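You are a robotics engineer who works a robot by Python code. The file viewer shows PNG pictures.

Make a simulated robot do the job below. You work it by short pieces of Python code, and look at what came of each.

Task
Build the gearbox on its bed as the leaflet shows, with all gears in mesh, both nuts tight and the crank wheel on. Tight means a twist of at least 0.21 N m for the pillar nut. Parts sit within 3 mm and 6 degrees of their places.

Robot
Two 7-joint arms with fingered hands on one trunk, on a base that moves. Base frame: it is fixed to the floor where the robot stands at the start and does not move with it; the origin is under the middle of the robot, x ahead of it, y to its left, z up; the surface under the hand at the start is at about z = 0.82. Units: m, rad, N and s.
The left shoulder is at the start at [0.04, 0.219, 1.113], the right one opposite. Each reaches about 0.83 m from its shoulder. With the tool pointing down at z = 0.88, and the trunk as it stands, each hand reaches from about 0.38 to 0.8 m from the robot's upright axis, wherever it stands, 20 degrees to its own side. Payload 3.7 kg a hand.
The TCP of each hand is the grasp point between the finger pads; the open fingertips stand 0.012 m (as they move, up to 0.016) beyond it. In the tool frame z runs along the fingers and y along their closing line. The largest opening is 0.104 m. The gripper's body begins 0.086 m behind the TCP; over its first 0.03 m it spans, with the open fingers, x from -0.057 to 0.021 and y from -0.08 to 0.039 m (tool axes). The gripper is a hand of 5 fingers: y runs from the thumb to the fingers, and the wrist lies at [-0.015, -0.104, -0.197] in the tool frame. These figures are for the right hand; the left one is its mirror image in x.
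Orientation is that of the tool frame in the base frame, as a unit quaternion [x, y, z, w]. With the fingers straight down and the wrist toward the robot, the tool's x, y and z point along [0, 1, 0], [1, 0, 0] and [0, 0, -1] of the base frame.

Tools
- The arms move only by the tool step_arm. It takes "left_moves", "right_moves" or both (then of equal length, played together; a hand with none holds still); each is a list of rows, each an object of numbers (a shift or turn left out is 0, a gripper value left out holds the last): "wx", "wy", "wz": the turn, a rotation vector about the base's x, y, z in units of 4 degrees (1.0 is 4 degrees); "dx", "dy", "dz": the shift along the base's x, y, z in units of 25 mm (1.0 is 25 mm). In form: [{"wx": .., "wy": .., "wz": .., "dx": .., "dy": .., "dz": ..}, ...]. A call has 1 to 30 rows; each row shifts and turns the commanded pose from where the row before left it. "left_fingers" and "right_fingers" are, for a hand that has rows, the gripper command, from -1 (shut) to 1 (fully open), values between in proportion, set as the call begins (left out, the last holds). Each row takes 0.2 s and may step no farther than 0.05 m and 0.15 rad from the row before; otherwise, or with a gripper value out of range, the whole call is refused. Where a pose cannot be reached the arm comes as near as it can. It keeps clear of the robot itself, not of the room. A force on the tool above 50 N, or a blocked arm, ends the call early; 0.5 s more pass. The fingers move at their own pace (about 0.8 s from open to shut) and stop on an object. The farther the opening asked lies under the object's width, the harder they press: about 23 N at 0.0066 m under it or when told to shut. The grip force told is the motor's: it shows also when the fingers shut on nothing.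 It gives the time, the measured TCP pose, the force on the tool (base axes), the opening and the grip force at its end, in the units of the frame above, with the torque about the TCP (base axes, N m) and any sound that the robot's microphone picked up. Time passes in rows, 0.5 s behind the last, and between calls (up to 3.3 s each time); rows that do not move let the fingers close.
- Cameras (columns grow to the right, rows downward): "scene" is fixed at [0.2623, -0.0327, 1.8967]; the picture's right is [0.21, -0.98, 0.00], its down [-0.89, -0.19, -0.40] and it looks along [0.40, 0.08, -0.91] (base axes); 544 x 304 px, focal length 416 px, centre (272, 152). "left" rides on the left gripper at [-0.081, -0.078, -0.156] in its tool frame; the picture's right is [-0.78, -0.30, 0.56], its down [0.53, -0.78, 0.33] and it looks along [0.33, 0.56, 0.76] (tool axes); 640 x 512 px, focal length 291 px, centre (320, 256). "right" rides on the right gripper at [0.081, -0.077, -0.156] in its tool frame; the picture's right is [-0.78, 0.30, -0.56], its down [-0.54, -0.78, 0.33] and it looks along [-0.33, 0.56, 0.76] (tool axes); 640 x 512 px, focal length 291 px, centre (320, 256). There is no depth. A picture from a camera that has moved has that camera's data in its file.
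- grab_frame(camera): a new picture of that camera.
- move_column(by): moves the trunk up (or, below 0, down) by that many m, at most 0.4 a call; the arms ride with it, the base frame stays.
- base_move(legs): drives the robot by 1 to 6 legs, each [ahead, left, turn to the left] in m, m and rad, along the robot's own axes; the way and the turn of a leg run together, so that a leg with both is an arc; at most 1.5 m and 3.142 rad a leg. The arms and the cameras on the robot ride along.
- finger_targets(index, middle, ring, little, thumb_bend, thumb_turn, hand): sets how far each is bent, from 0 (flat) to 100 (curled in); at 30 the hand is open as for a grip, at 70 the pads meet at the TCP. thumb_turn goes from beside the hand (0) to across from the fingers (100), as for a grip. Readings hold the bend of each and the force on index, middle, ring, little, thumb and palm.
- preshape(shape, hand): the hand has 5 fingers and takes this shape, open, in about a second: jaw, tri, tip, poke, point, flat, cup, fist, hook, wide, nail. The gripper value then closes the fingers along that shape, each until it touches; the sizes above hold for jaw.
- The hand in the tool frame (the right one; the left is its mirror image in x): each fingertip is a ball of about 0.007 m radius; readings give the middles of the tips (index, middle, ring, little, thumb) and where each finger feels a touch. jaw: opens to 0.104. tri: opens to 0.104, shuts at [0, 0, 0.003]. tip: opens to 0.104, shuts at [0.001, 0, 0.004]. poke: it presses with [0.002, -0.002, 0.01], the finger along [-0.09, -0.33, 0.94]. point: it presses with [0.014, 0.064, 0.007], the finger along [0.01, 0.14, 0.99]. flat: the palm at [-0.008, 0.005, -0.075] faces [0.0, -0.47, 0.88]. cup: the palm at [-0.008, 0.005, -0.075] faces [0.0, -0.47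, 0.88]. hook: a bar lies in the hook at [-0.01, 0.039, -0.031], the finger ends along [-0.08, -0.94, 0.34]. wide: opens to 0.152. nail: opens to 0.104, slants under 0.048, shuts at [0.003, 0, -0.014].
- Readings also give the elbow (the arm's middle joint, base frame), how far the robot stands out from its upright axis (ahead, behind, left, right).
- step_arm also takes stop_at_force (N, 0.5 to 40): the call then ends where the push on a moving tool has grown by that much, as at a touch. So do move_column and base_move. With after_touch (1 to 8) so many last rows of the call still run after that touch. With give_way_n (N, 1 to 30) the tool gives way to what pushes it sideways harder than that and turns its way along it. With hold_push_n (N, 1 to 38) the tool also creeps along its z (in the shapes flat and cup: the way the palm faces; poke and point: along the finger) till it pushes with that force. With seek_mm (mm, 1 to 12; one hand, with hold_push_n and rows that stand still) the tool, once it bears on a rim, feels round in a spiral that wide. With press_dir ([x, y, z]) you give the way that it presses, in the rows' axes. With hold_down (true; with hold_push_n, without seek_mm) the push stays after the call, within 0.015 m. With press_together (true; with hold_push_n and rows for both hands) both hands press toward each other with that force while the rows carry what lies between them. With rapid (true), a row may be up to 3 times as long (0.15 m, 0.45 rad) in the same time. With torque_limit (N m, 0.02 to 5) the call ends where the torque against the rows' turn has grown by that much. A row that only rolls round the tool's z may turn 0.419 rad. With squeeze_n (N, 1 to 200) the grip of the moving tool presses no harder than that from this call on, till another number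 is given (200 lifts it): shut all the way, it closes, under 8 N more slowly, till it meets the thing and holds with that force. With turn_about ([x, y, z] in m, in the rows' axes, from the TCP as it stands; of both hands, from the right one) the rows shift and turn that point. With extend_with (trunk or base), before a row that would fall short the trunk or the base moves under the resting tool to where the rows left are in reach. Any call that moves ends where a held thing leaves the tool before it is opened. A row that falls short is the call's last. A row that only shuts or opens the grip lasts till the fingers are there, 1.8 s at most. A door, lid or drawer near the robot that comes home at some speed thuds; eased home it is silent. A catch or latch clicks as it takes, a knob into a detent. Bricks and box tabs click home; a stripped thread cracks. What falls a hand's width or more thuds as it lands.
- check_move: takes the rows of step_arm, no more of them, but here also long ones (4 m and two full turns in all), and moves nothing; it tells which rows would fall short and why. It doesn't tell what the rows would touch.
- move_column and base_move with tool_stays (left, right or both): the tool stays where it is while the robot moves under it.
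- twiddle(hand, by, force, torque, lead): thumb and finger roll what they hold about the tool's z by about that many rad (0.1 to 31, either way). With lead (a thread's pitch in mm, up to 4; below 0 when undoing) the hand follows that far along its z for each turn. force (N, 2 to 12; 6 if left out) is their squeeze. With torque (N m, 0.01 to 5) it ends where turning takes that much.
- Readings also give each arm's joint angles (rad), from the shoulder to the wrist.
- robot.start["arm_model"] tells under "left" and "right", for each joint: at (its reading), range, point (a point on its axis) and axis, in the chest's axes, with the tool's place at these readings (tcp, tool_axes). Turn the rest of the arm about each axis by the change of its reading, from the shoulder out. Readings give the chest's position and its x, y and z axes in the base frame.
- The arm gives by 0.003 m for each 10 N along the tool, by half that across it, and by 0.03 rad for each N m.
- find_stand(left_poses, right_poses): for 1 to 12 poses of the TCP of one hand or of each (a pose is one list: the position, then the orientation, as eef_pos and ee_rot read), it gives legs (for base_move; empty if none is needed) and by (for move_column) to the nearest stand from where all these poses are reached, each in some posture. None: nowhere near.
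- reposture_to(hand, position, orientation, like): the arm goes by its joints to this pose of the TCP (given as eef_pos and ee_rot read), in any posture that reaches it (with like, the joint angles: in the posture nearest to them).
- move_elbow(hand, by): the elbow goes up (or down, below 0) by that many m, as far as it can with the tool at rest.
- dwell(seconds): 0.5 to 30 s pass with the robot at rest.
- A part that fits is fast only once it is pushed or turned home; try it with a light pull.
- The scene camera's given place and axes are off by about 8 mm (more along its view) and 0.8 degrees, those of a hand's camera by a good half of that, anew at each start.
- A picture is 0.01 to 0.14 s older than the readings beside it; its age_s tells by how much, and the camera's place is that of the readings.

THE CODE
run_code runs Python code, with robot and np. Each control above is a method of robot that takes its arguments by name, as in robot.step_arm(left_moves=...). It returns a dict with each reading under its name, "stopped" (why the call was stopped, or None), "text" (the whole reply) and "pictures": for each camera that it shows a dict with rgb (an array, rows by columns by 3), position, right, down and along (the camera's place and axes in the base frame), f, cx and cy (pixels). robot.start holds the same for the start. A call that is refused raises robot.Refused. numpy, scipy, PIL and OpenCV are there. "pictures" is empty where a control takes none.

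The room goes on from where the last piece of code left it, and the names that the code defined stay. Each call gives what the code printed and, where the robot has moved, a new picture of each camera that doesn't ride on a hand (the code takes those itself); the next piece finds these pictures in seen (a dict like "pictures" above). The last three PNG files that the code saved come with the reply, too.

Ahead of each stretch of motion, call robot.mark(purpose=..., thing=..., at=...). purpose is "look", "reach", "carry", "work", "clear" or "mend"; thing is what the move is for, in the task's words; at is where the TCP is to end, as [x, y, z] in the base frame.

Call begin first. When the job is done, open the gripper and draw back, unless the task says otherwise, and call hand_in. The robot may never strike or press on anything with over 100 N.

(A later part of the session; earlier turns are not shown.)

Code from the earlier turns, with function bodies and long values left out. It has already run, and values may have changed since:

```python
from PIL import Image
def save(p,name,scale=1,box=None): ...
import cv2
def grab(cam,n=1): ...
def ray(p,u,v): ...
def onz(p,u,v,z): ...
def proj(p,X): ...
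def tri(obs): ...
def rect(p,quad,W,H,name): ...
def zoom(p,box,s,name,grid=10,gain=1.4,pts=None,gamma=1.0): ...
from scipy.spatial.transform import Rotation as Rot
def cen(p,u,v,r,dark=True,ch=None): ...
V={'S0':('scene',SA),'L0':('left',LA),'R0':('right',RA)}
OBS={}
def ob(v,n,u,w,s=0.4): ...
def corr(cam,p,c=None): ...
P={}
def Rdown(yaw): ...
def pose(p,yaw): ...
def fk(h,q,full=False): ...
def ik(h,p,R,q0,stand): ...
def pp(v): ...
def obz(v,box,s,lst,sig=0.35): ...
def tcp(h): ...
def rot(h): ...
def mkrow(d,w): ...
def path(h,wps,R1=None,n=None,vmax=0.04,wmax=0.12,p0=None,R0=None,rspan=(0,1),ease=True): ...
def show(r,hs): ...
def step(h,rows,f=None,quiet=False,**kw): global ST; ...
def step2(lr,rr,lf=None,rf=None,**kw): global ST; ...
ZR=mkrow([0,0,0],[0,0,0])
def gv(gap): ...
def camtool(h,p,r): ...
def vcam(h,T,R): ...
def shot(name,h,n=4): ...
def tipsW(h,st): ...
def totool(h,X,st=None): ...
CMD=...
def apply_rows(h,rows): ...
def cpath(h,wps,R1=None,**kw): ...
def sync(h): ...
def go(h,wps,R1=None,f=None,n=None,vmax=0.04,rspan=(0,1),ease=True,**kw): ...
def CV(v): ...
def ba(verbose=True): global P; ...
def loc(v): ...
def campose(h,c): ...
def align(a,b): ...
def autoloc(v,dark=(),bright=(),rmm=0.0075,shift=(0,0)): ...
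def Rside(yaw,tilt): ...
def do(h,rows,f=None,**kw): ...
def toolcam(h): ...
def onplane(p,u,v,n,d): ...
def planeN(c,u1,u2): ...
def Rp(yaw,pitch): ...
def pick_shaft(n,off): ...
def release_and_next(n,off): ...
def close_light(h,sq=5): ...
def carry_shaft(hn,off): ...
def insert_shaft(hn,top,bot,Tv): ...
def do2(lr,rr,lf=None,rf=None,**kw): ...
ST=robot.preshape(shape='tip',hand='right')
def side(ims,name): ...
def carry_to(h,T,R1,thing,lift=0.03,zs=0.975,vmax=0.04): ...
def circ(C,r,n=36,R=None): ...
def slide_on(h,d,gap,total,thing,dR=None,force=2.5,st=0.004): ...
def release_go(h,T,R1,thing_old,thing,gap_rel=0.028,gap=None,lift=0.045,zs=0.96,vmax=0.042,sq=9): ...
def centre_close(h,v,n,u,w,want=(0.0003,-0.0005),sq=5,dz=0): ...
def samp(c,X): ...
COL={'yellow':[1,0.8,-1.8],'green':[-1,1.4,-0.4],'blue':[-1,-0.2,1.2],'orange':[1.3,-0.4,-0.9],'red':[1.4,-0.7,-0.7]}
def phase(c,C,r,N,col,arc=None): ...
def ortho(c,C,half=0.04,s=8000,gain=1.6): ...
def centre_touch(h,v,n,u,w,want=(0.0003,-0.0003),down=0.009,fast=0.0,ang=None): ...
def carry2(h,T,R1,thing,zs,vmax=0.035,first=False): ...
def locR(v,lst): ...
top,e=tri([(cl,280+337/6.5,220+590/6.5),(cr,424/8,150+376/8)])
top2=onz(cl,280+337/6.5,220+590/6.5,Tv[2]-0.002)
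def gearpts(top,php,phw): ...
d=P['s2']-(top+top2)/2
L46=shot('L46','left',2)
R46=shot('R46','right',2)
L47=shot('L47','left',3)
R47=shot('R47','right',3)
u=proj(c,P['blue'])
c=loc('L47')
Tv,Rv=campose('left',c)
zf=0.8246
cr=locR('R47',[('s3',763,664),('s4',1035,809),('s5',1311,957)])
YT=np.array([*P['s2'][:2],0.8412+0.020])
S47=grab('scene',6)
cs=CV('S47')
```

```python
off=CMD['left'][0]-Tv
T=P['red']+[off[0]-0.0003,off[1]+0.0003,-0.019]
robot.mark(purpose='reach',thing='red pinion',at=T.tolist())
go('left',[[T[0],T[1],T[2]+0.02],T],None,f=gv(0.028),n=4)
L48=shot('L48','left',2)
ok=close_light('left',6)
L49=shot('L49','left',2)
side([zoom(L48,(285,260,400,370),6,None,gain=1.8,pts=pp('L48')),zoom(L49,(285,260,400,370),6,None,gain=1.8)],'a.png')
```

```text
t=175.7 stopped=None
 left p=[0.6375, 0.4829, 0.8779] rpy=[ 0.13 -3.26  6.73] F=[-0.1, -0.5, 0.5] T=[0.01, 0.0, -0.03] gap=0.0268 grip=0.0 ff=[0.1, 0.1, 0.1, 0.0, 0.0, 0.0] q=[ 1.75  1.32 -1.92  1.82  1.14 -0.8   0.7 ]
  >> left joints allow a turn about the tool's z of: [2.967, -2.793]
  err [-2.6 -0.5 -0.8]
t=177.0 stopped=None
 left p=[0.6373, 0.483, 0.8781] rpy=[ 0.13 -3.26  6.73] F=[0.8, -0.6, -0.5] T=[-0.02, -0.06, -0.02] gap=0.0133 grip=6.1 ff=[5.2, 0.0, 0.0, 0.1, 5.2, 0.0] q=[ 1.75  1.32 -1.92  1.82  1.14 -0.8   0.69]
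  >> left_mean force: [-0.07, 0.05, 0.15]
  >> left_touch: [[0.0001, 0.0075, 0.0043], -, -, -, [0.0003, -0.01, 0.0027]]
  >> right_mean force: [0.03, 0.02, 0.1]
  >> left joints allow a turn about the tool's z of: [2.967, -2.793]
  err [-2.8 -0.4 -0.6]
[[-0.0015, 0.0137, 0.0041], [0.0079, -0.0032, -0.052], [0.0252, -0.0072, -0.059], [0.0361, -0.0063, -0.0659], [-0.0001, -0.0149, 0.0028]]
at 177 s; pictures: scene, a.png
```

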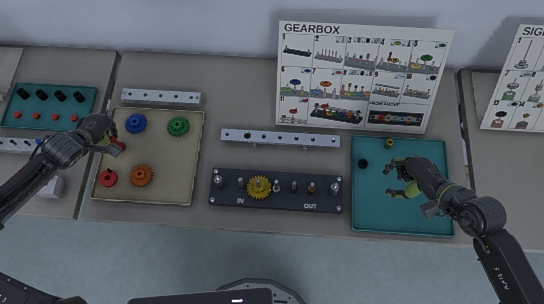

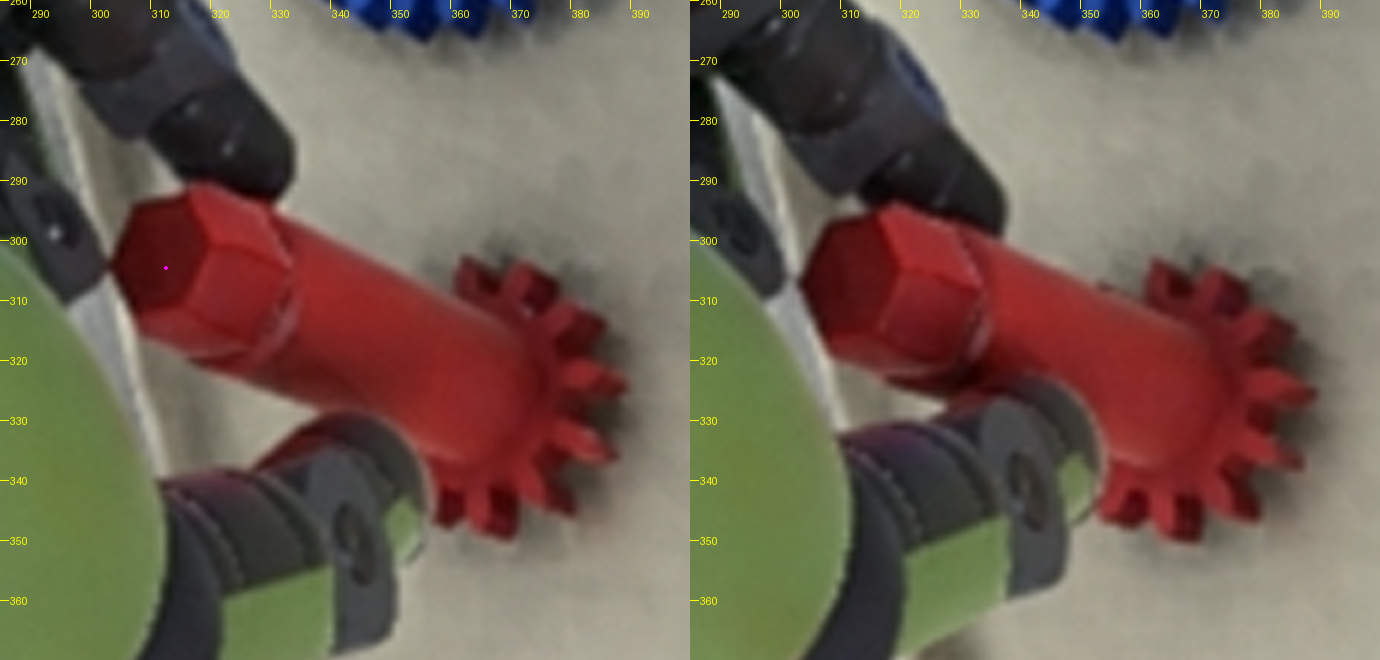

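```python
carry2('left',P['s1']+[0.002,0.002,0.062],Rp(-4,-4),'red pinion',0.995,first=True)
L50=shot('L50','left',3);R50=shot('R50','right',3)
zoom(L50,(290,240,510,400),6.5,'a.png',gain=1.8,pts=pp('L50'))
zoom(R50,(0,120,140,280),8,'b.png',gain=1.8,pts=pp('R50'))
```

```text
t=181.8 stopped=None
 left p=[0.5882, 0.1221, 0.9632] rpy=[-0.01 -4.06 -4.38] F=[0.0, 0.1, -0.3] T=[0.01, 0.03, 0.03] gap=0.0128 grip=5.8 ff=[5.1, 0.1, 0.0, 0.0, 5.1, 0.0] q=[ 1.89  0.53 -1.74  2.22  1.06 -1.36  1.59]
  >> left_touch: [[-0.0011, 0.0079, 0.0048], -, -, -, [-0.0001, -0.0093, 0.0034]]
  >> left joints allow a turn about the tool's z of: [4.189, -2.269]
  err [-2.2 -0.3  0.4]
[-0.0015, 0.0137, 0.0041] [-0.0003, -0.015, 0.0029]
at 182 s; pictures: scene, a.png, b.png
```

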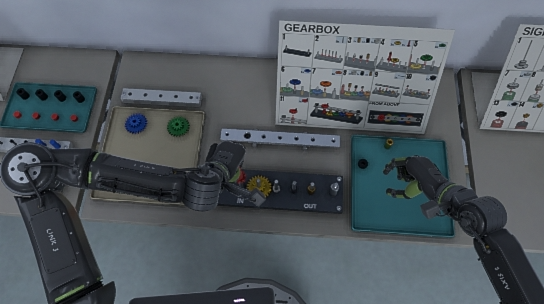

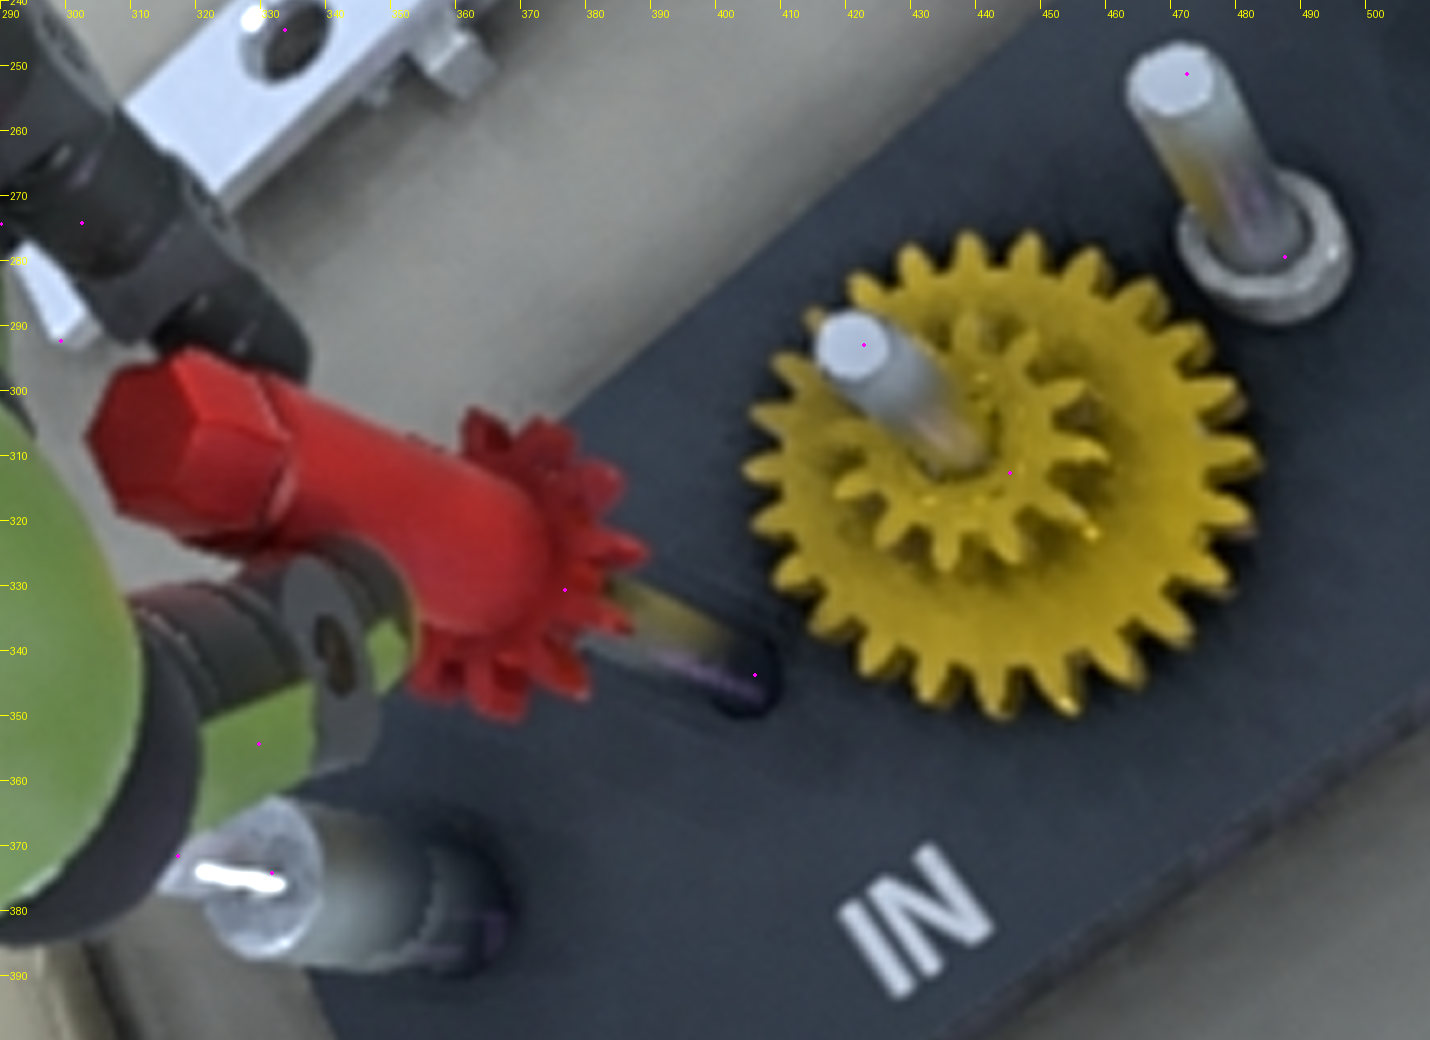

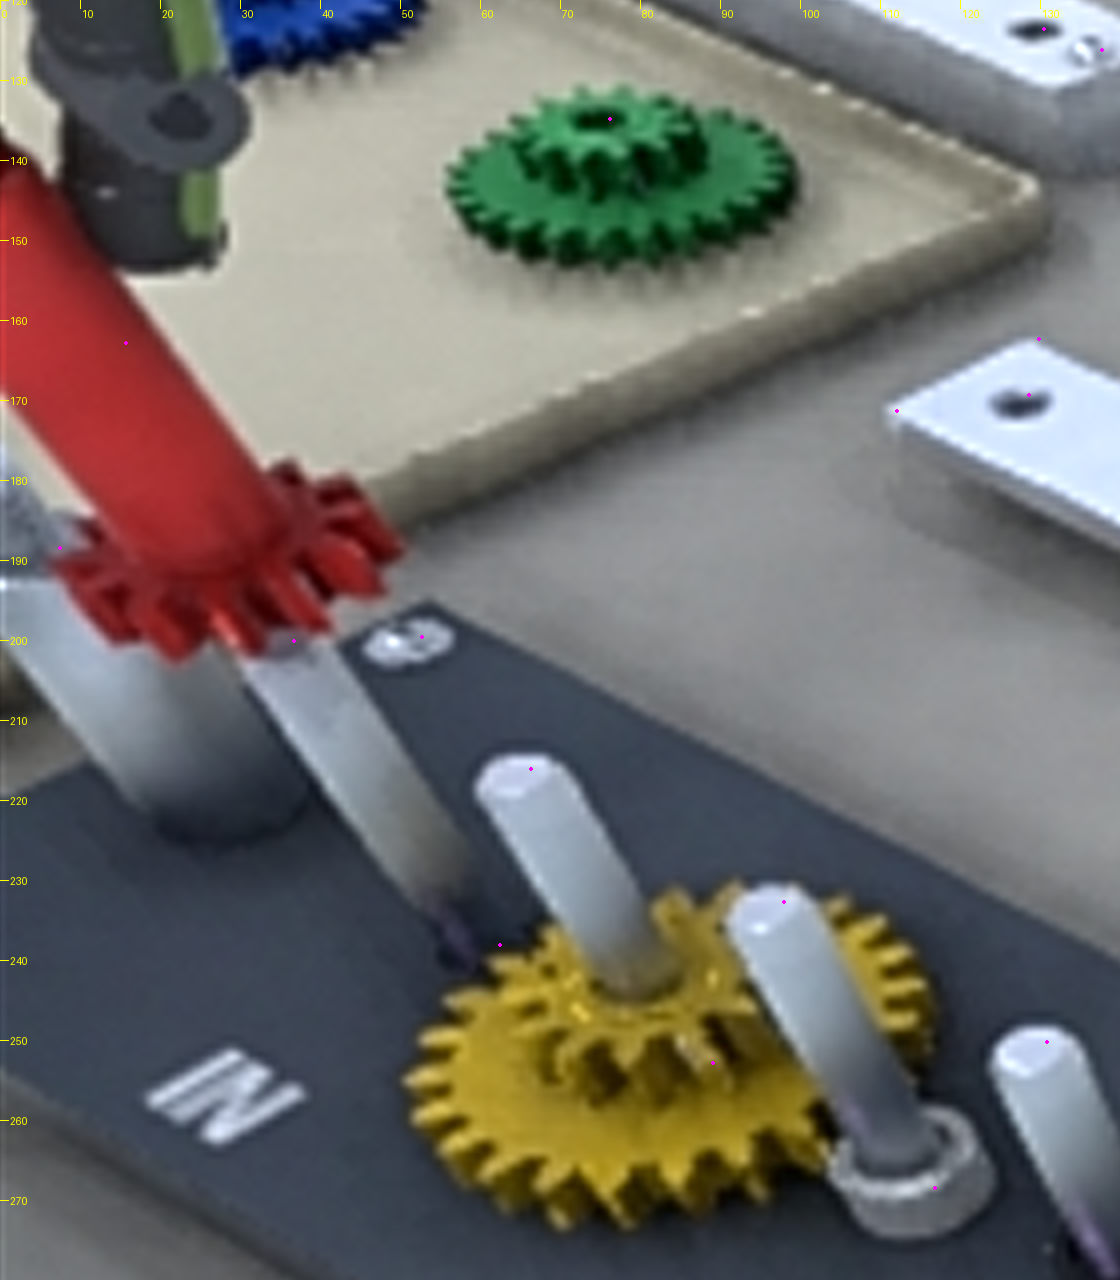

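```python
from scipy.optimize import minimize
def toothpolys(N,rr_,rt,z0,z1):
    out=[circ([0,0,z0],rr_,32).tolist()+circ([0,0,z1],rr_,32).tolist()]
    prof=[(rr_-0.0005,0.0019),((rr_+rt)/2+0.0003,0.0016),(rt,0.0005)]
    for k in range(N):
        a=2*np.pi*k/N;pts=[]
        for r_,w in prof:
            for s in (-1,1):
                for z in (z0,z1): pts.append([r_*np.cos(a)-s*w*np.sin(a),r_*np.sin(a)+s*w*np.cos(a),z])
        out.append(pts)
    return [np.array(o) for o in out]
def cyl(r0,z0,r1,z1,n=32): return np.r_[circ([0,0,z0],r0,n),circ([0,0,z1],r1,n)]
MRED=toothpolys(12,0.012,0.0171,0.0008,0.0092)+[cyl(0.009,0,0.009,0.0605),cyl(0.0082,0.0605,0.0072,0.073,6)]
MGEAR=toothpolys(24,0.027,0.032,0.0008,0.0092)+[Rot.from_euler('z',7.5,degrees=True).apply(q) for q in toothpolys(12,0.012,0.0171,0.0095,0.0195)]
MORG=toothpolys(24,0.027,0.032,0.0008,0.0092)+[cyl(0.014,0.009,0.014,0.02)]
def cmask(rgb,col):
    im=np.asarray(rgb,float);g=im@np.array(COL[col],float)
    return g
def render(c,M,T,R,box,ss=4):
    im=np.zeros(((box[3]-box[1])*ss,(box[2]-box[0])*ss),np.uint8)
    for q in M:
        u=(proj(c,T+R.apply(q))-[box[0],box[1]]+0.5)*ss-0.5
        cv2.fillConvexPoly(im,cv2.convexHull(np.round(u*16).astype(np.int32)),255,cv2.LINE_AA,4)
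    return cv2.GaussianBlur(cv2.resize(im,None,fx=1/ss,fy=1/ss,interpolation=cv2.INTER_AREA).astype(float)/255,(0,0),0.6)
def fitpose(M,col,views,T0,yaw0,zprior=None,lo=None,hi=None,name='a.png',tiltsig=4):
    D=[]
    for c,box,ign in views:
        im=np.asarray(c['rgb'],float)[box[1]:box[3],box[0]:box[2]];g=(im@np.array(COL[col],float))/(im.sum(2)/3+25)
        h_=np.percentile(g,90) if hi is None else hi;l_=np.percentile(g,20) if lo is None else lo
        m=np.clip((g-l_-0.12*(h_-l_))/(0.55*(h_-l_)),0,1);W=np.ones(m.shape,np.uint8)
        for poly in ign: cv2.fillPoly(W,[np.round(np.array(poly)-box[:2]).astype(np.int32)],0)
        D.append((c,box,m,W))
    def pose(x): return T0+x[:3]*1e-3,Rot.from_euler('zxy',[yaw0+x[5],x[3],x[4]],degrees=True)
    def res(x):
        T,R=pose(x);r=[((render(c,M,T,R,box)-m)*W).ravel() for c,box,m,W in D]
        r.append(x[3:5]/tiltsig)
        if zprior is not None: r.append([(T[2]-zprior)/0.001])
        return np.concatenate(r)
    x=np.zeros(6)
    for it in range(14):
        r0=res(x);J=np.stack([(res(x+h)-res(x-h))/(2*h.sum()) for h in np.diag([.3,.3,.3,.7,.7,.7])],1)
        dx=np.linalg.solve(J.T@J+0.05*np.eye(6),-J.T@r0);x=x+dx
        if np.abs(dx).max()<0.02: break
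    T,R=pose(x);print('fit',T.round(4),'tilt xy',x[3:5].round(1),'yaw',round(yaw0+x[5],1),'cost',round((res(x)**2).sum(),1),'it',it)
    ims=[]
    for c,box,m,W in D:
        k=int(650/max(m.shape));a=np.stack([m,render(c,M,T,R,box),m*0+0.5*(1-W)],-1);ims.append(Image.fromarray((cv2.resize(a,None,fx=k,fy=k,interpolation=cv2.INTER_CUBIC).clip(0,1)*255).astype(np.uint8)))
    side(ims,name);return T,R,yaw0+x[5]
obz('L50',(290,240),6.5,[('s2',853,346),('s3',1174,79),('h1',744,679),('b1',282,32),('q1',262,878)],0.4)
cl=loc('L50');Tv,Rv=campose('left',cl);print(Tv,CMD['left'][0])
cr=locR('R50',[('s2',522,775-240),('s3',769,907-240),('s4',1036,1050-240),('b0',1021,402-240),('bs1',409,641-240)])
thumb=[(280,330),(310,329),(327,326),(335,320),(346,321),(356,332),(356,346),(350,360),(280,380)]
Tr,Rr,yr=fitpose(MRED,'red',[(cl,(296,286,396,358),[thumb]),(cr,(0,135,58,210),[])],np.array([*P['s1'][:2],0.909]),9,zprior=Tv[2]-0.054)
print(P['s1']);print('yellow',phase(cl,YT-[0,0,0.011],[0.0295,0.0305],24,'yellow'),phase(cl,YT-[0,0,0.001],[0.0148,0.0158],12,'yellow',arc=(-130,110)))
ortho(cl,YT-[0,0,0.011]).save('b.png')
```

```text
L50 loc [ 1.1 -0.1 -0.2  1.1  0.5 -0.9] res {'s2': 0.4, 's3': 0.2, 'h1': 0.3, 'b1': 0.6, 'q1': 0.4}
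[0.58838309 0.12193116 0.96241529] [0.59038189 0.12243141 0.96276459]
R50 loc [ 0.5 -0.4  0.2  2.3  2.1 -0.8] res {'s2': 0.4, 's3': 0.4, 's4': 0.1, 'b0': 0.2, 'bs1': 0.2, 'bs4': 0.1, 'bs3': 0.1}
fit [0.5898 0.1208 0.9099] tilt xy [ 0.6 -3.3] yaw 5.1 cost 77.4 it 7
[0.58838189 0.12043141 0.90076459]
yellow (np.float64(14.67318791156926), np.float64(19.921348256180718)) (np.float64(22.525218606329556), np.float64(10.440408027146217))
at 182 s; pictures: a.png, b.png
```

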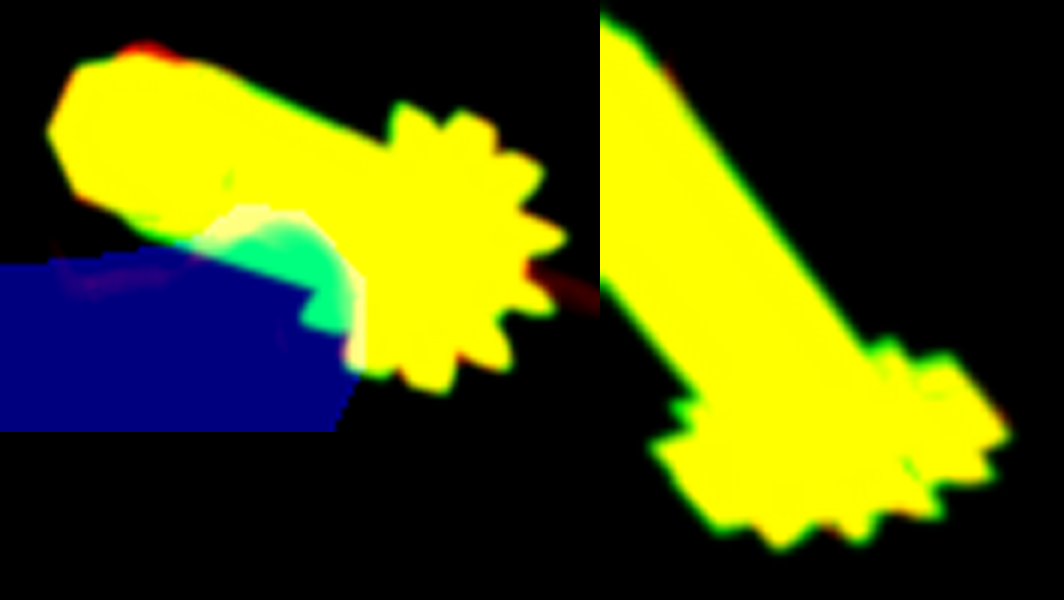

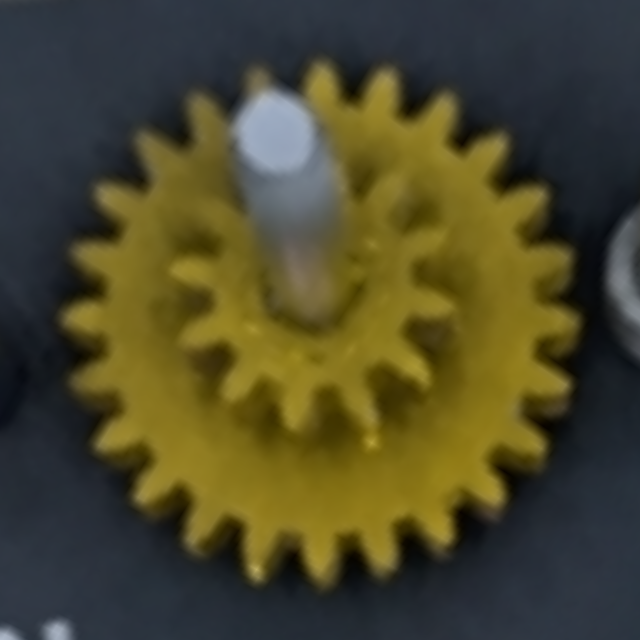

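```python
def place(h,Tp,Rpart,Tg,yawg,Tv,ztop,zend,thing,force=2.5,st=0.004,k=1.0):
    dR=Rot.from_euler('z',yawg,degrees=True)*Rpart.inv();dR=Rot.from_rotvec(dR.as_rotvec()*k)
    G=np.array([Tg[0],Tg[1],min(Tp[2],ztop+0.003)])
    Tn=G+dR.apply(Tv-Tp)+(CMD[h][0]-Tv);tot=G[2]-zend;n=int(np.ceil(tot/st))
    rows=cpath(h,[Tn],dR*CMD[h][1],n=3 if dR.magnitude()>0.04 else 2,ease=False)+[mkrow([0,0,-tot/n],[0,0,0])]*n
    robot.mark(purpose='work',thing=thing,at=(Tn-[0,0,tot]).tolist())
    do(h,rows,stop_at_force=force);zb_=G[2]-(Tn[2]-CMD[h][0][2]);print('part bottom at',round(zb_,4),'aim',zend);return zb_
zb_=place('left',Tr,Rr,P['s1'],7.4,Tv,0.9008,0.8405,'red pinion')
L51=shot('L51','left',2);R51=shot('R51','right',2)
side([zoom(L51,(280,240,450,380),5,None,gain=1.6),zoom(R51,(0,160,140,290),6,None,gain=1.8)],'a.png')
```

```text
t=186.1 stopped=None
 left p=[0.5903, 0.1209, 0.894] rpy=[-0.63 -0.82 -1.94] F=[0.0, 0.2, 0.9] T=[0.02, -0.01, 0.03] gap=0.0141 grip=6.0 ff=[5.5, 0.0, 0.0, 0.1, 5.5, 0.1] q=[ 1.75  0.5  -1.83  2.18  0.92 -1.33  1.66]
  >> left_touch: [[0.0005, 0.0082, 0.0038], -, -, -, [0.0001, -0.0086, 0.0034]]
  >> left joints allow a turn about the tool's z of: [4.189, -1.571]
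  err [-1.6 -1.7  0.7]
part bottom at 0.8405 aim 0.8405
at 186 s; pictures: scene, a.png
```

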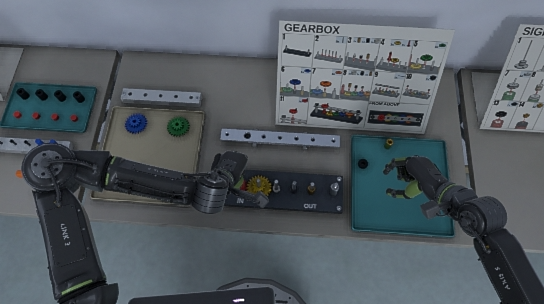

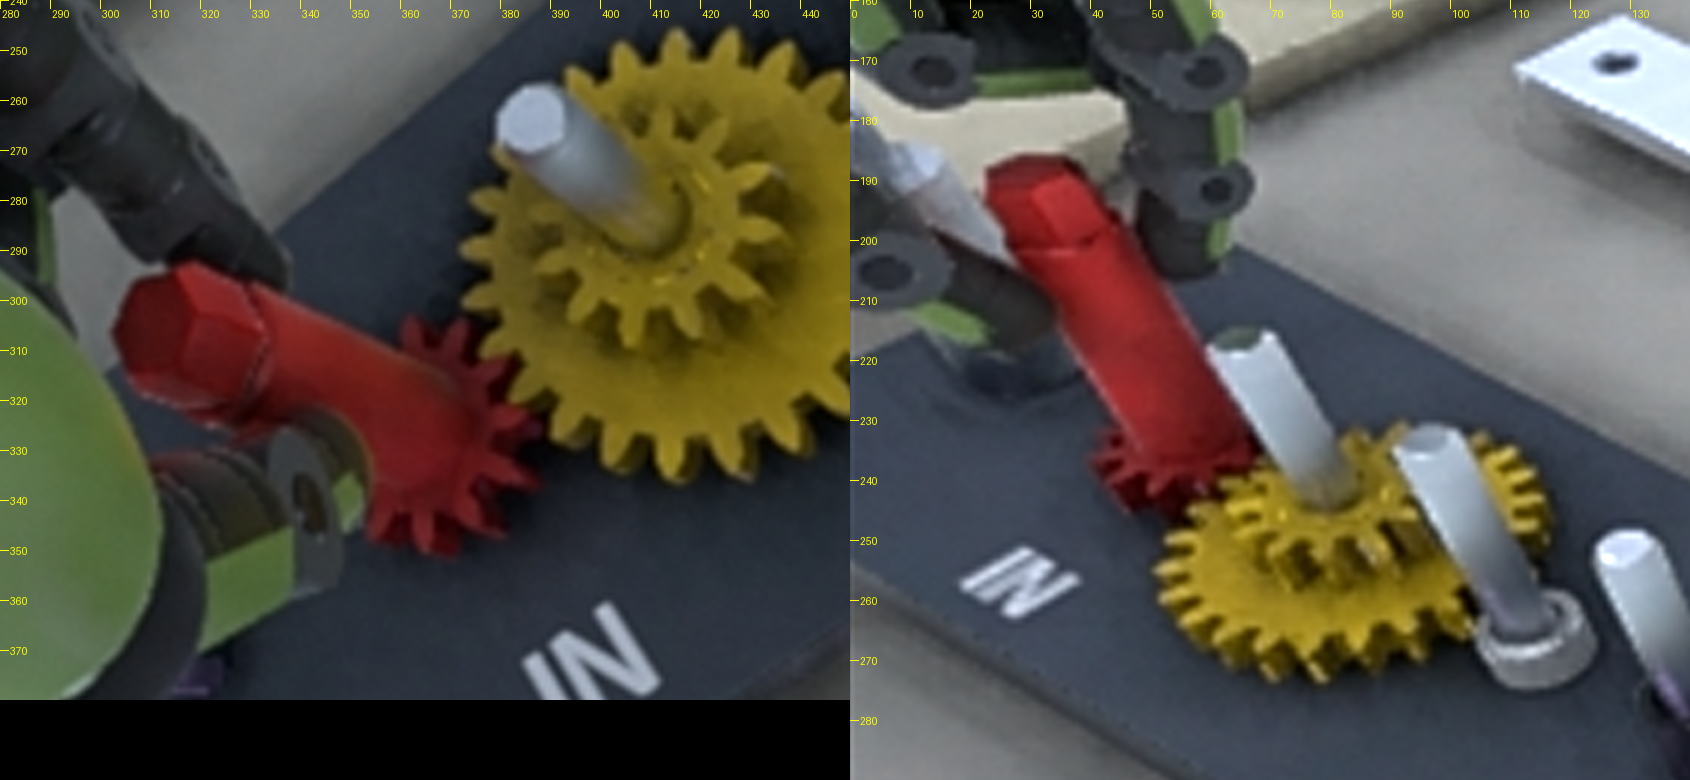

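```python
def release_go(h,T,R1,thing_old,thing,gap_rel=0.028,gap=None,lift=0.045,zs=0.96,vmax=0.042,sq=9):
    c=CMD[h][0].copy();T=np.array(T);d=T-c;d[2]=0;u=d/np.linalg.norm(d)
    robot.mark(purpose='clear',thing=thing_old,at=(c+[0,0,lift]).tolist())
    do(h,[ZR],gv(gap_rel),squeeze_n=sq,quiet=True)
    w1=c+[0,0,lift];w2=c+u*0.04;w2[2]=max(zs-0.008,w1[2]+0.008);w3=c+d*0.65;w3[2]=zs-0.015;w4=T-u*0.006+[0,0,0.03]
    rows=cpath(h,[w1],n=max(2,int(np.ceil(lift/0.02))),ease=False)+path(h,[w2,w3,w4,T],R1,p0=w1,R0=CMD[h][1],vmax=vmax,rspan=(0.1,0.8))
    robot.mark(purpose='reach',thing=thing,at=T.tolist())
    do(h,rows,None if gap is None else gv(gap))
release_go('left',P['green']+[0.0015,0.0015,0.02],Rp(-1.3,-1),'red pinion','green gear',gap_rel=0.03,gap=0.044,lift=0.042,zs=0.955)
L52=shot('L52','left',3);R52=shot('R52','right',3)
side([zoom(L52,(280,240,420,380),6,None,gain=1.8,pts=pp('L52')),zoom(R52,(0,160,140,290),6,None,gain=1.8)],'a.png')
```

```text
t=190.4 stopped=None
 left p=[0.7336, 0.3406, 0.8643] rpy=[ 0.1  -1.21 -1.62] F=[-0.3, 0.0, -0.3] T=[-0.01, -0.02, 0.0] gap=0.0431 grip=0.0 ff=[0.0, 0.0, 0.0, 0.0, 0.2, 0.1] q=[ 1.66  0.85 -1.87  1.61  1.13 -0.82  0.84]
  >> left joints allow a turn about the tool's z of: [1.745, -2.443]
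  err [-0.7 -1.6 -0.4]
at 190 s; pictures: scene, a.png
```

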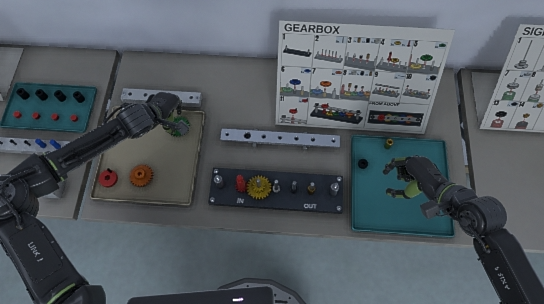

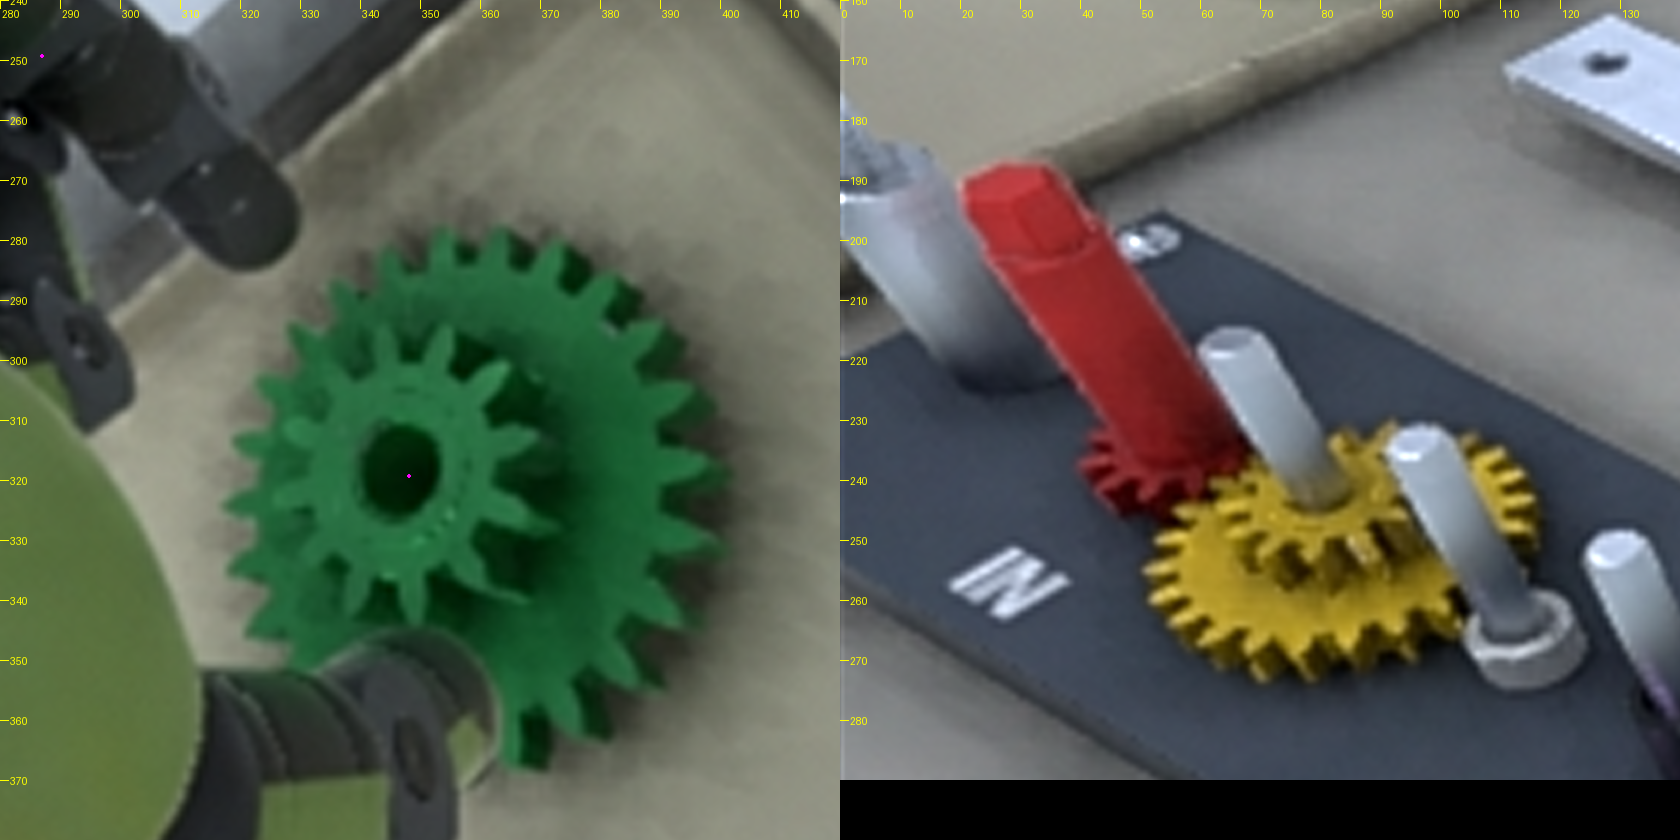

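```python
def pick_gear(v,n,u,w,thing,sq=7,down=0.023):
    robot.mark(purpose='reach',thing=thing,at=(P[n]+[0,0,0.001]).tolist())
    r=centre_touch('left',v,n,u,w,want=(-0.0004,-0.0002),down=down,fast=0.012)
    do('left',[mkrow([0,0,0.0004],[0,0,0])]+[ZR]*5,-1,squeeze_n=sq)
    ff=ST['left_finger forces']
    if min(ff[0],ff[4])<4: do('left',[ZR],-1)
    ff=ST['left_finger forces'];print(ST['left_fingertips']);return min(ff[0],ff[4])>3.5
if pick_gear('L52','green',280+399/6,240+470/6,'green gear'):
    carry2('left',P['s3']+[0.0012,0.003,0.030],Rp(-0.3,-1),'green gear',0.968,first=True)
L53=shot('L53','left',3);R53=shot('R53','right',3)
zoom(L53,(280,200,520,400),6,'a.png',gain=1.8,pts=pp('L53'))
zoom(R53,(0,150,180,300),8,'b.png',gain=1.6,pts=pp('R53'))
```

```text
L52 loc [ 0.8  0.5 -0.2 -0.9  1.4 -0.2] res {'green': 0.1}
top in tool [-0.0009 -0.0007  0.0198] shift [-0.0002 -0.0005  0.    ]
t=192.7 stopped=stopped in row 8 (left hand): the force on the tool changed by as much as was asked; the commanded pose now lies on the row's line, as far along as the tool got
 left p=[0.7333, 0.3404, 0.8445] rpy=[ 0.1  -1.38 -1.62] F=[-0.1, 0.5, -0.8] T=[0.0, 0.04, -0.04] gap=0.0431 grip=0.1 ff=[0.0, 0.1, 0.0, 0.0, 0.0, 0.1] q=[ 1.61  0.84 -1.87  1.6   1.08 -0.79  0.86]
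  >> left joints allow a turn about the tool's z of: [1.745, -2.443]
  >> stopped in row 8 (left hand): the force on the tool changed by as much as was asked; the commanded pose now lies on the row's line, as far along as the tool got
  err [-0.7 -1.3 -0. ]
t=194.5 stopped=None
 left p=[0.7326, 0.3397, 0.8437] rpy=[ 0.1  -1.38 -1.62] F=[-0.2, -0.2, 0.1] T=[-0.02, -0.01, 0.01] gap=0.0348 grip=7.1 ff=[8.3, 0.1, 0.0, 0.0, 5.8, 0.1] q=[ 1.61  0.84 -1.87  1.6   1.08 -0.8   0.86]
  >> left_mean force: [-0.16, 0.08, 0.43]
  >> left_touch: [[0.0001, 0.0215, 0.0054], -, -, -, [0.0034, -0.0287, 0.0104]]
  >> right_mean force: [0.03, -0.04, -0.13]
  >> left joints allow a turn about the tool's z of: [1.745, -2.443]
  err [-1.4 -2.  -1.2]
[[0.0002, 0.024, 0.0035], [0.0086, -0.0039, -0.0578], [0.0244, -0.0056, -0.0649], [0.0371, -0.0058, -0.0706], [0.0005, -0.0271, 0.003]]
t=195.8 stopped=stopped in row 5 (left hand): the held thing left the tool; the commanded pose is now the measured one
 left p=[0.7332, 0.3408, 0.858] rpy=[ 0.1  -1.21 -1.46] F=[-0.2, -0.9, 0.5] T=[-0.03, 0.03, -0.02] gap=0.0168 grip=7.7 ff=[0.0, 0.1, 0.1, 0.0, 0.0, 0.0] q=[ 1.63  0.85 -1.85  1.61  1.1  -0.82  0.84]
  >> left joints allow a turn about the tool's z of: [1.745, -2.443]
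  >> stopped in row 5 (left hand): the held thing left the tool; the commanded pose is now the measured one
  err [-0.8 -0.9  0.1]
[-0.0011, 0.0094, 0.0018] [-0.0006, -0.0117, 0.0008]
at 196 s; pictures: scene, a.png, b.png
```

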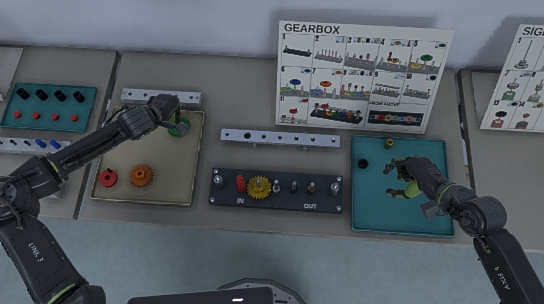

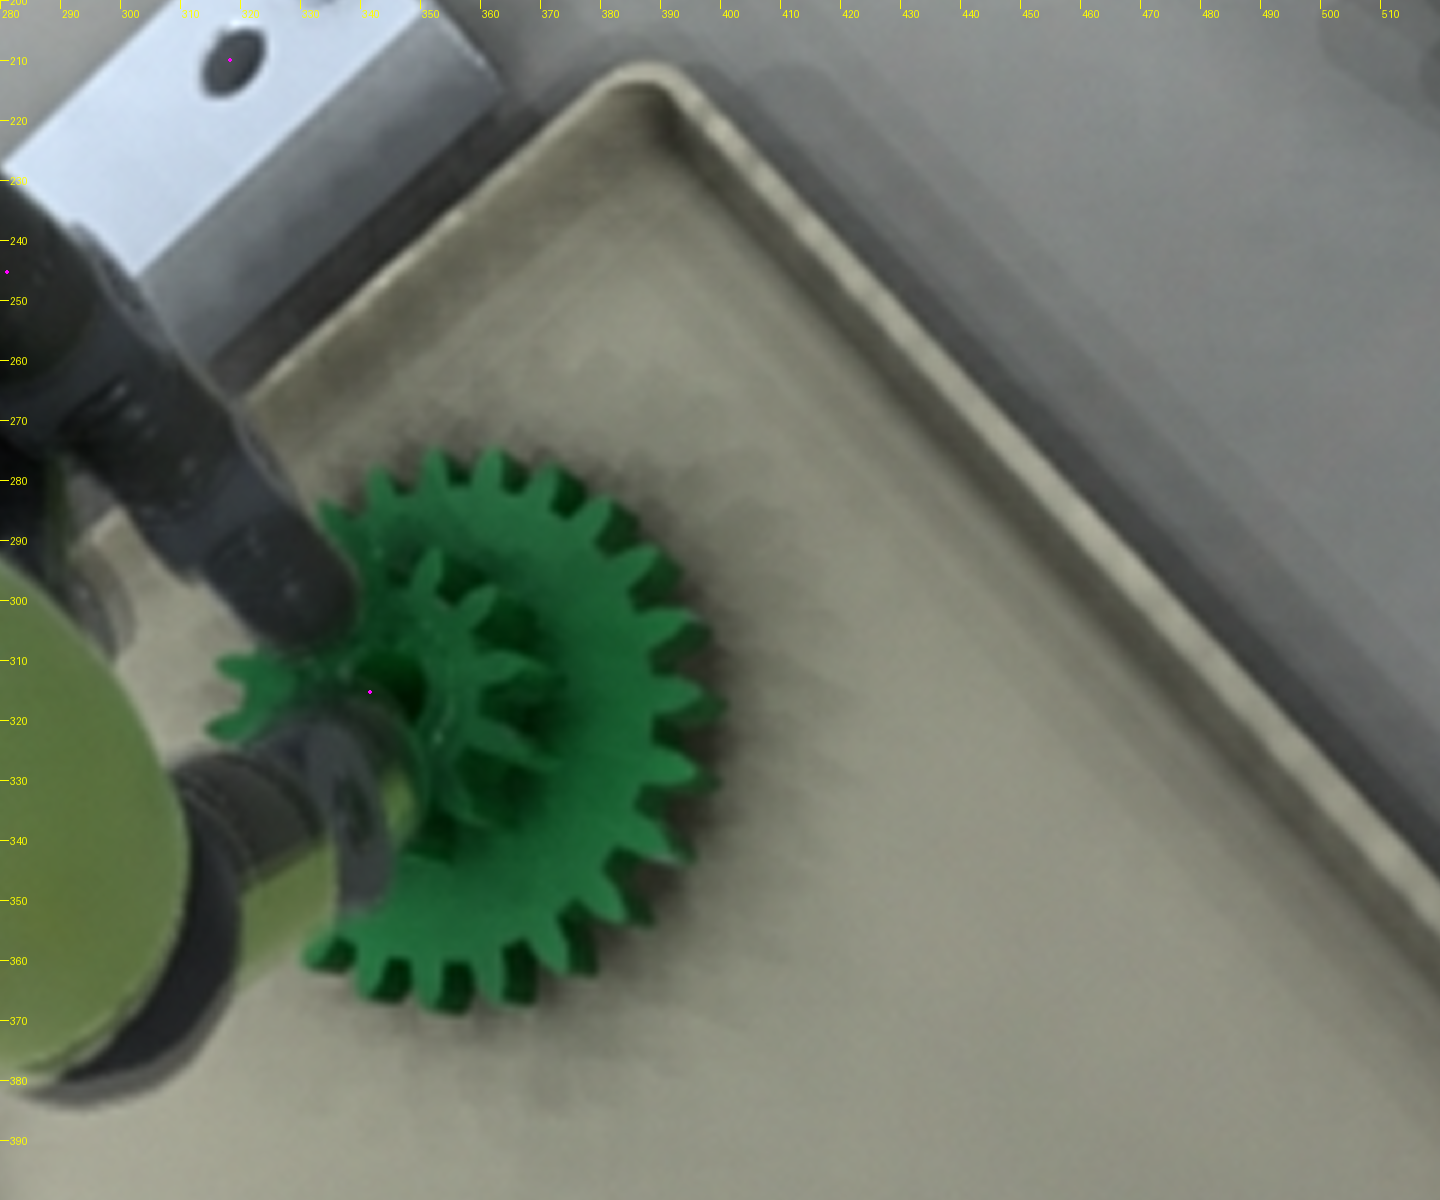

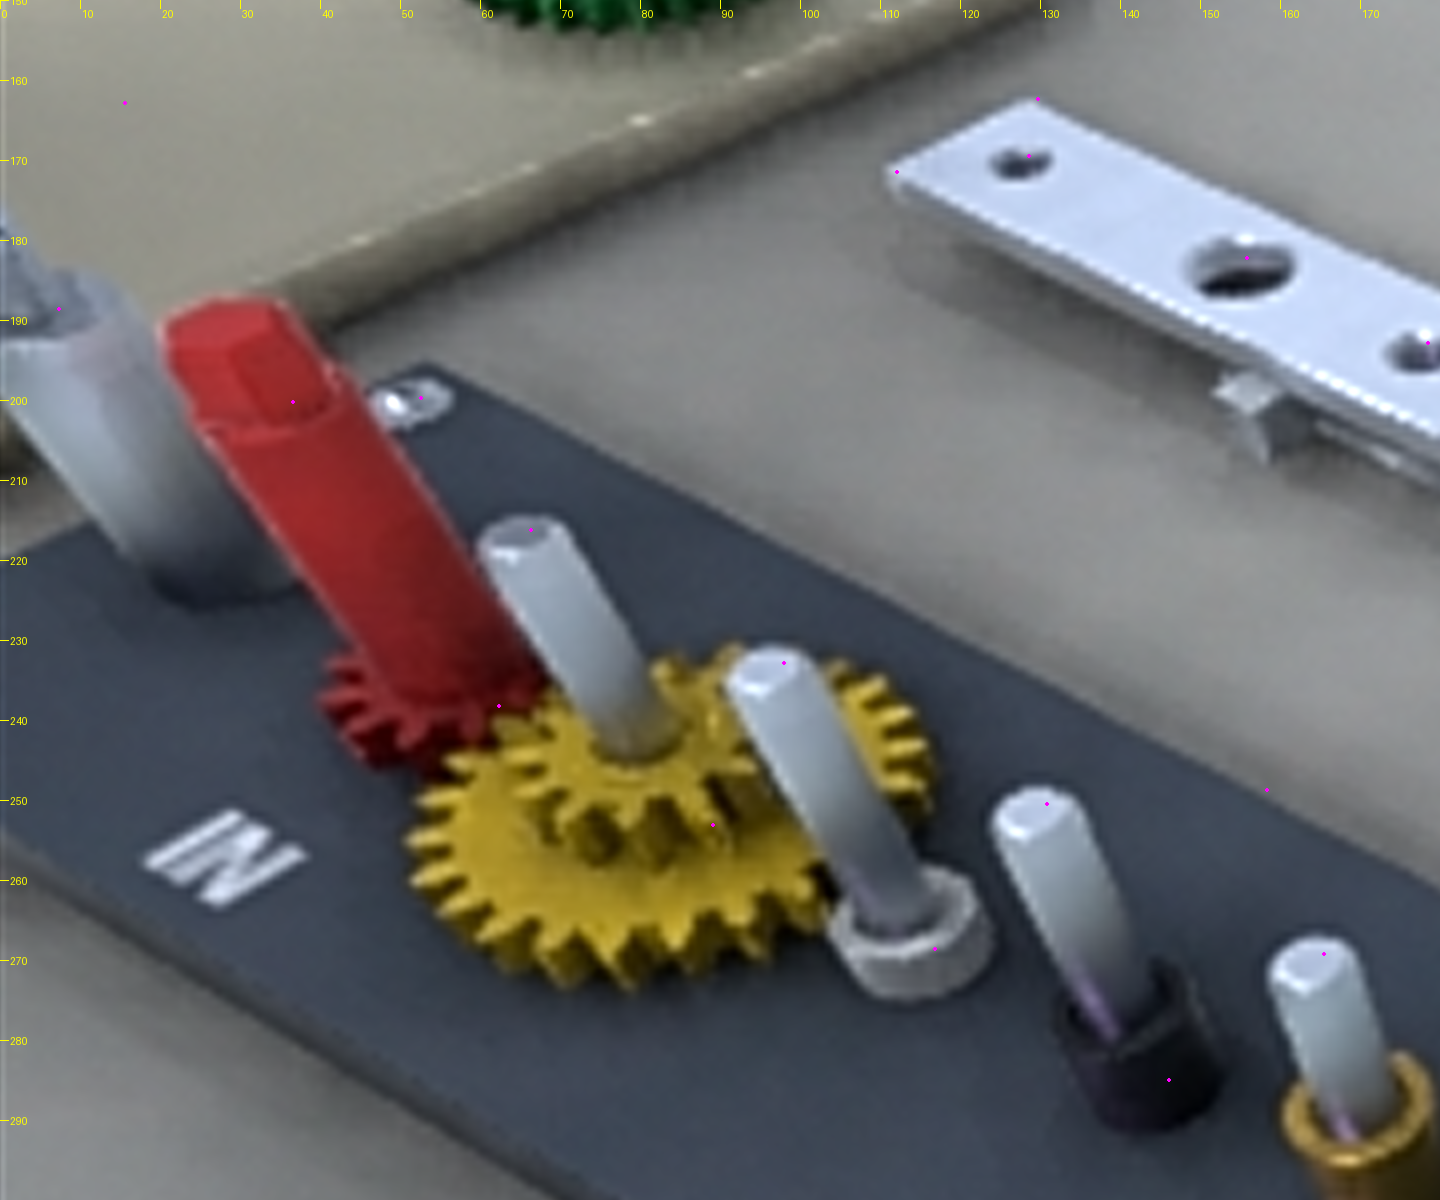

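```python
robot.mark(purpose='mend',thing='green gear',at=(P['green']+[0,0,0.002]).tolist())
do('left',[ZR],gv(0.04),squeeze_n=9)
L54=shot('L54','left',3)
u=proj(CV('L54'),P['k5']);ob('L54','k5',*cen(L54,u[0],u[1],9),0.3);c=loc('L54');Tv,Rv=campose('left',c);print(Tv,CMD['left'][0])
thumbG=[(280,345),(312,345),(328,345),(338,339),(350,339),(360,348),(364,362),(358,390),(280,390)]
indexG=[(280,240),(315,245),(334,275),(332,288),(318,291),(280,300)]
Tg,Rg,yg=fitpose(MGEAR,'green',[(c,(300,262,410,380),[thumbG,indexG])],P['green']-[0,0,0.02],6.2,zprior=0.8248,tiltsig=0.3)
zoom(L54,(280,240,420,380),6,'b.png',gain=1.8,pts=proj(c,np.r_[circ(Tg+[0,0,0.02],0.0055)]))
print(P['green'])
```

```text
t=197.4 stopped=None
 left p=[0.7328, 0.3406, 0.8581] rpy=[ 0.1  -1.21 -1.46] F=[0.0, 0.5, -0.4] T=[-0.03, 0.02, 0.0] gap=0.038 grip=0.1 ff=[0.0, 0.0, 0.0, 0.0, 0.0, 0.0] q=[ 1.63  0.85 -1.84  1.61  1.1  -0.82  0.84]
  >> left_mean force: [0.25, -0.15, 0.04]
  >> right_mean force: [-0.22, -0.2, 0.12]
  >> left joints allow a turn about the tool's z of: [1.745, -2.443]
  err [-1.2 -1.1  0.2]
L54 loc [-0.3 -0.1 -0.   0.2 -0.6 -0.1] res {'k5': 0.0}
[0.73263507 0.34129534 0.85866255] [0.73403605 0.34172723 0.85792264]
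fit [0.733  0.3403 0.8237] tilt xy [-0.2  0.2] yaw 5.0 cost 51.2 it 3
[0.73278239 0.34068866 0.84472264]
at 197 s; pictures: scene, a.png, b.png
```

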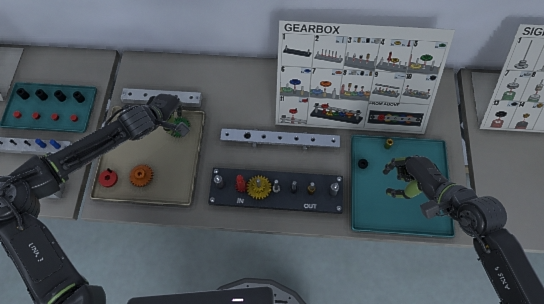

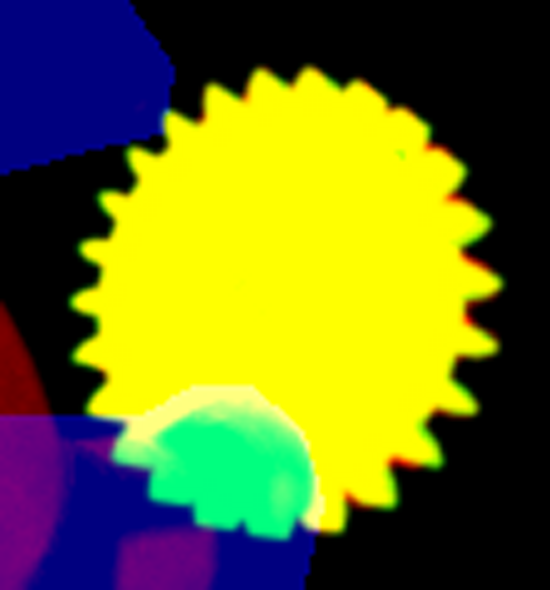

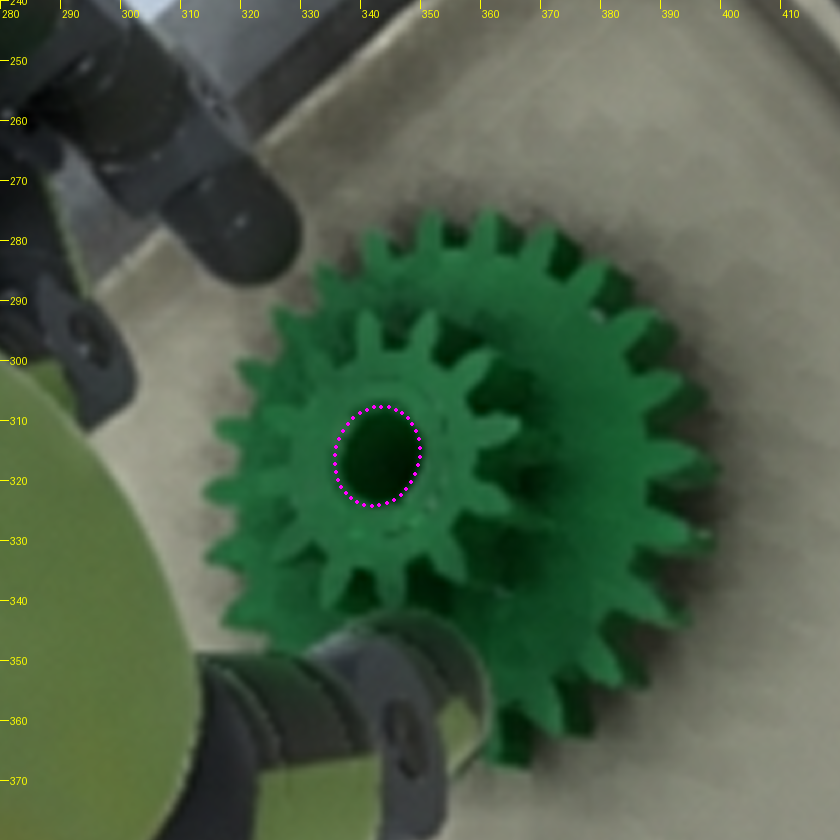

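```python
import inspect
pL=shot('L55','left',4)
Image.fromarray(np.clip(pL['rgb']*1.3,0,255).astype(np.uint8)).resize((1280,1024)).save('a.png')
ps=grab('scene',3)
zoom(ps,(60,0,480,240),3,'b.png',grid=20,gain=1.2)
print({k:v for k,v in OBS.items() if k[0] in('L54','L53')})
print(P['green'] if 'green' in P else None, thumbG, indexG)
print(CMD['left'][0])
```

```text
{('L54', 'k5'): (318.3470498452243, 210.69771707054895, 0.3)}
[0.73278239 0.34068866 0.84472264] [(280, 345), (312, 345), (328, 345), (338, 339), (350, 339), (360, 348), (364, 362), (358, 390), (280, 390)] [(280, 240), (315, 245), (334, 275), (332, 288), (318, 291), (280, 300)]
[0.73403605 0.34172723 0.85792264]
at 197 s; pictures: a.png, b.png
```

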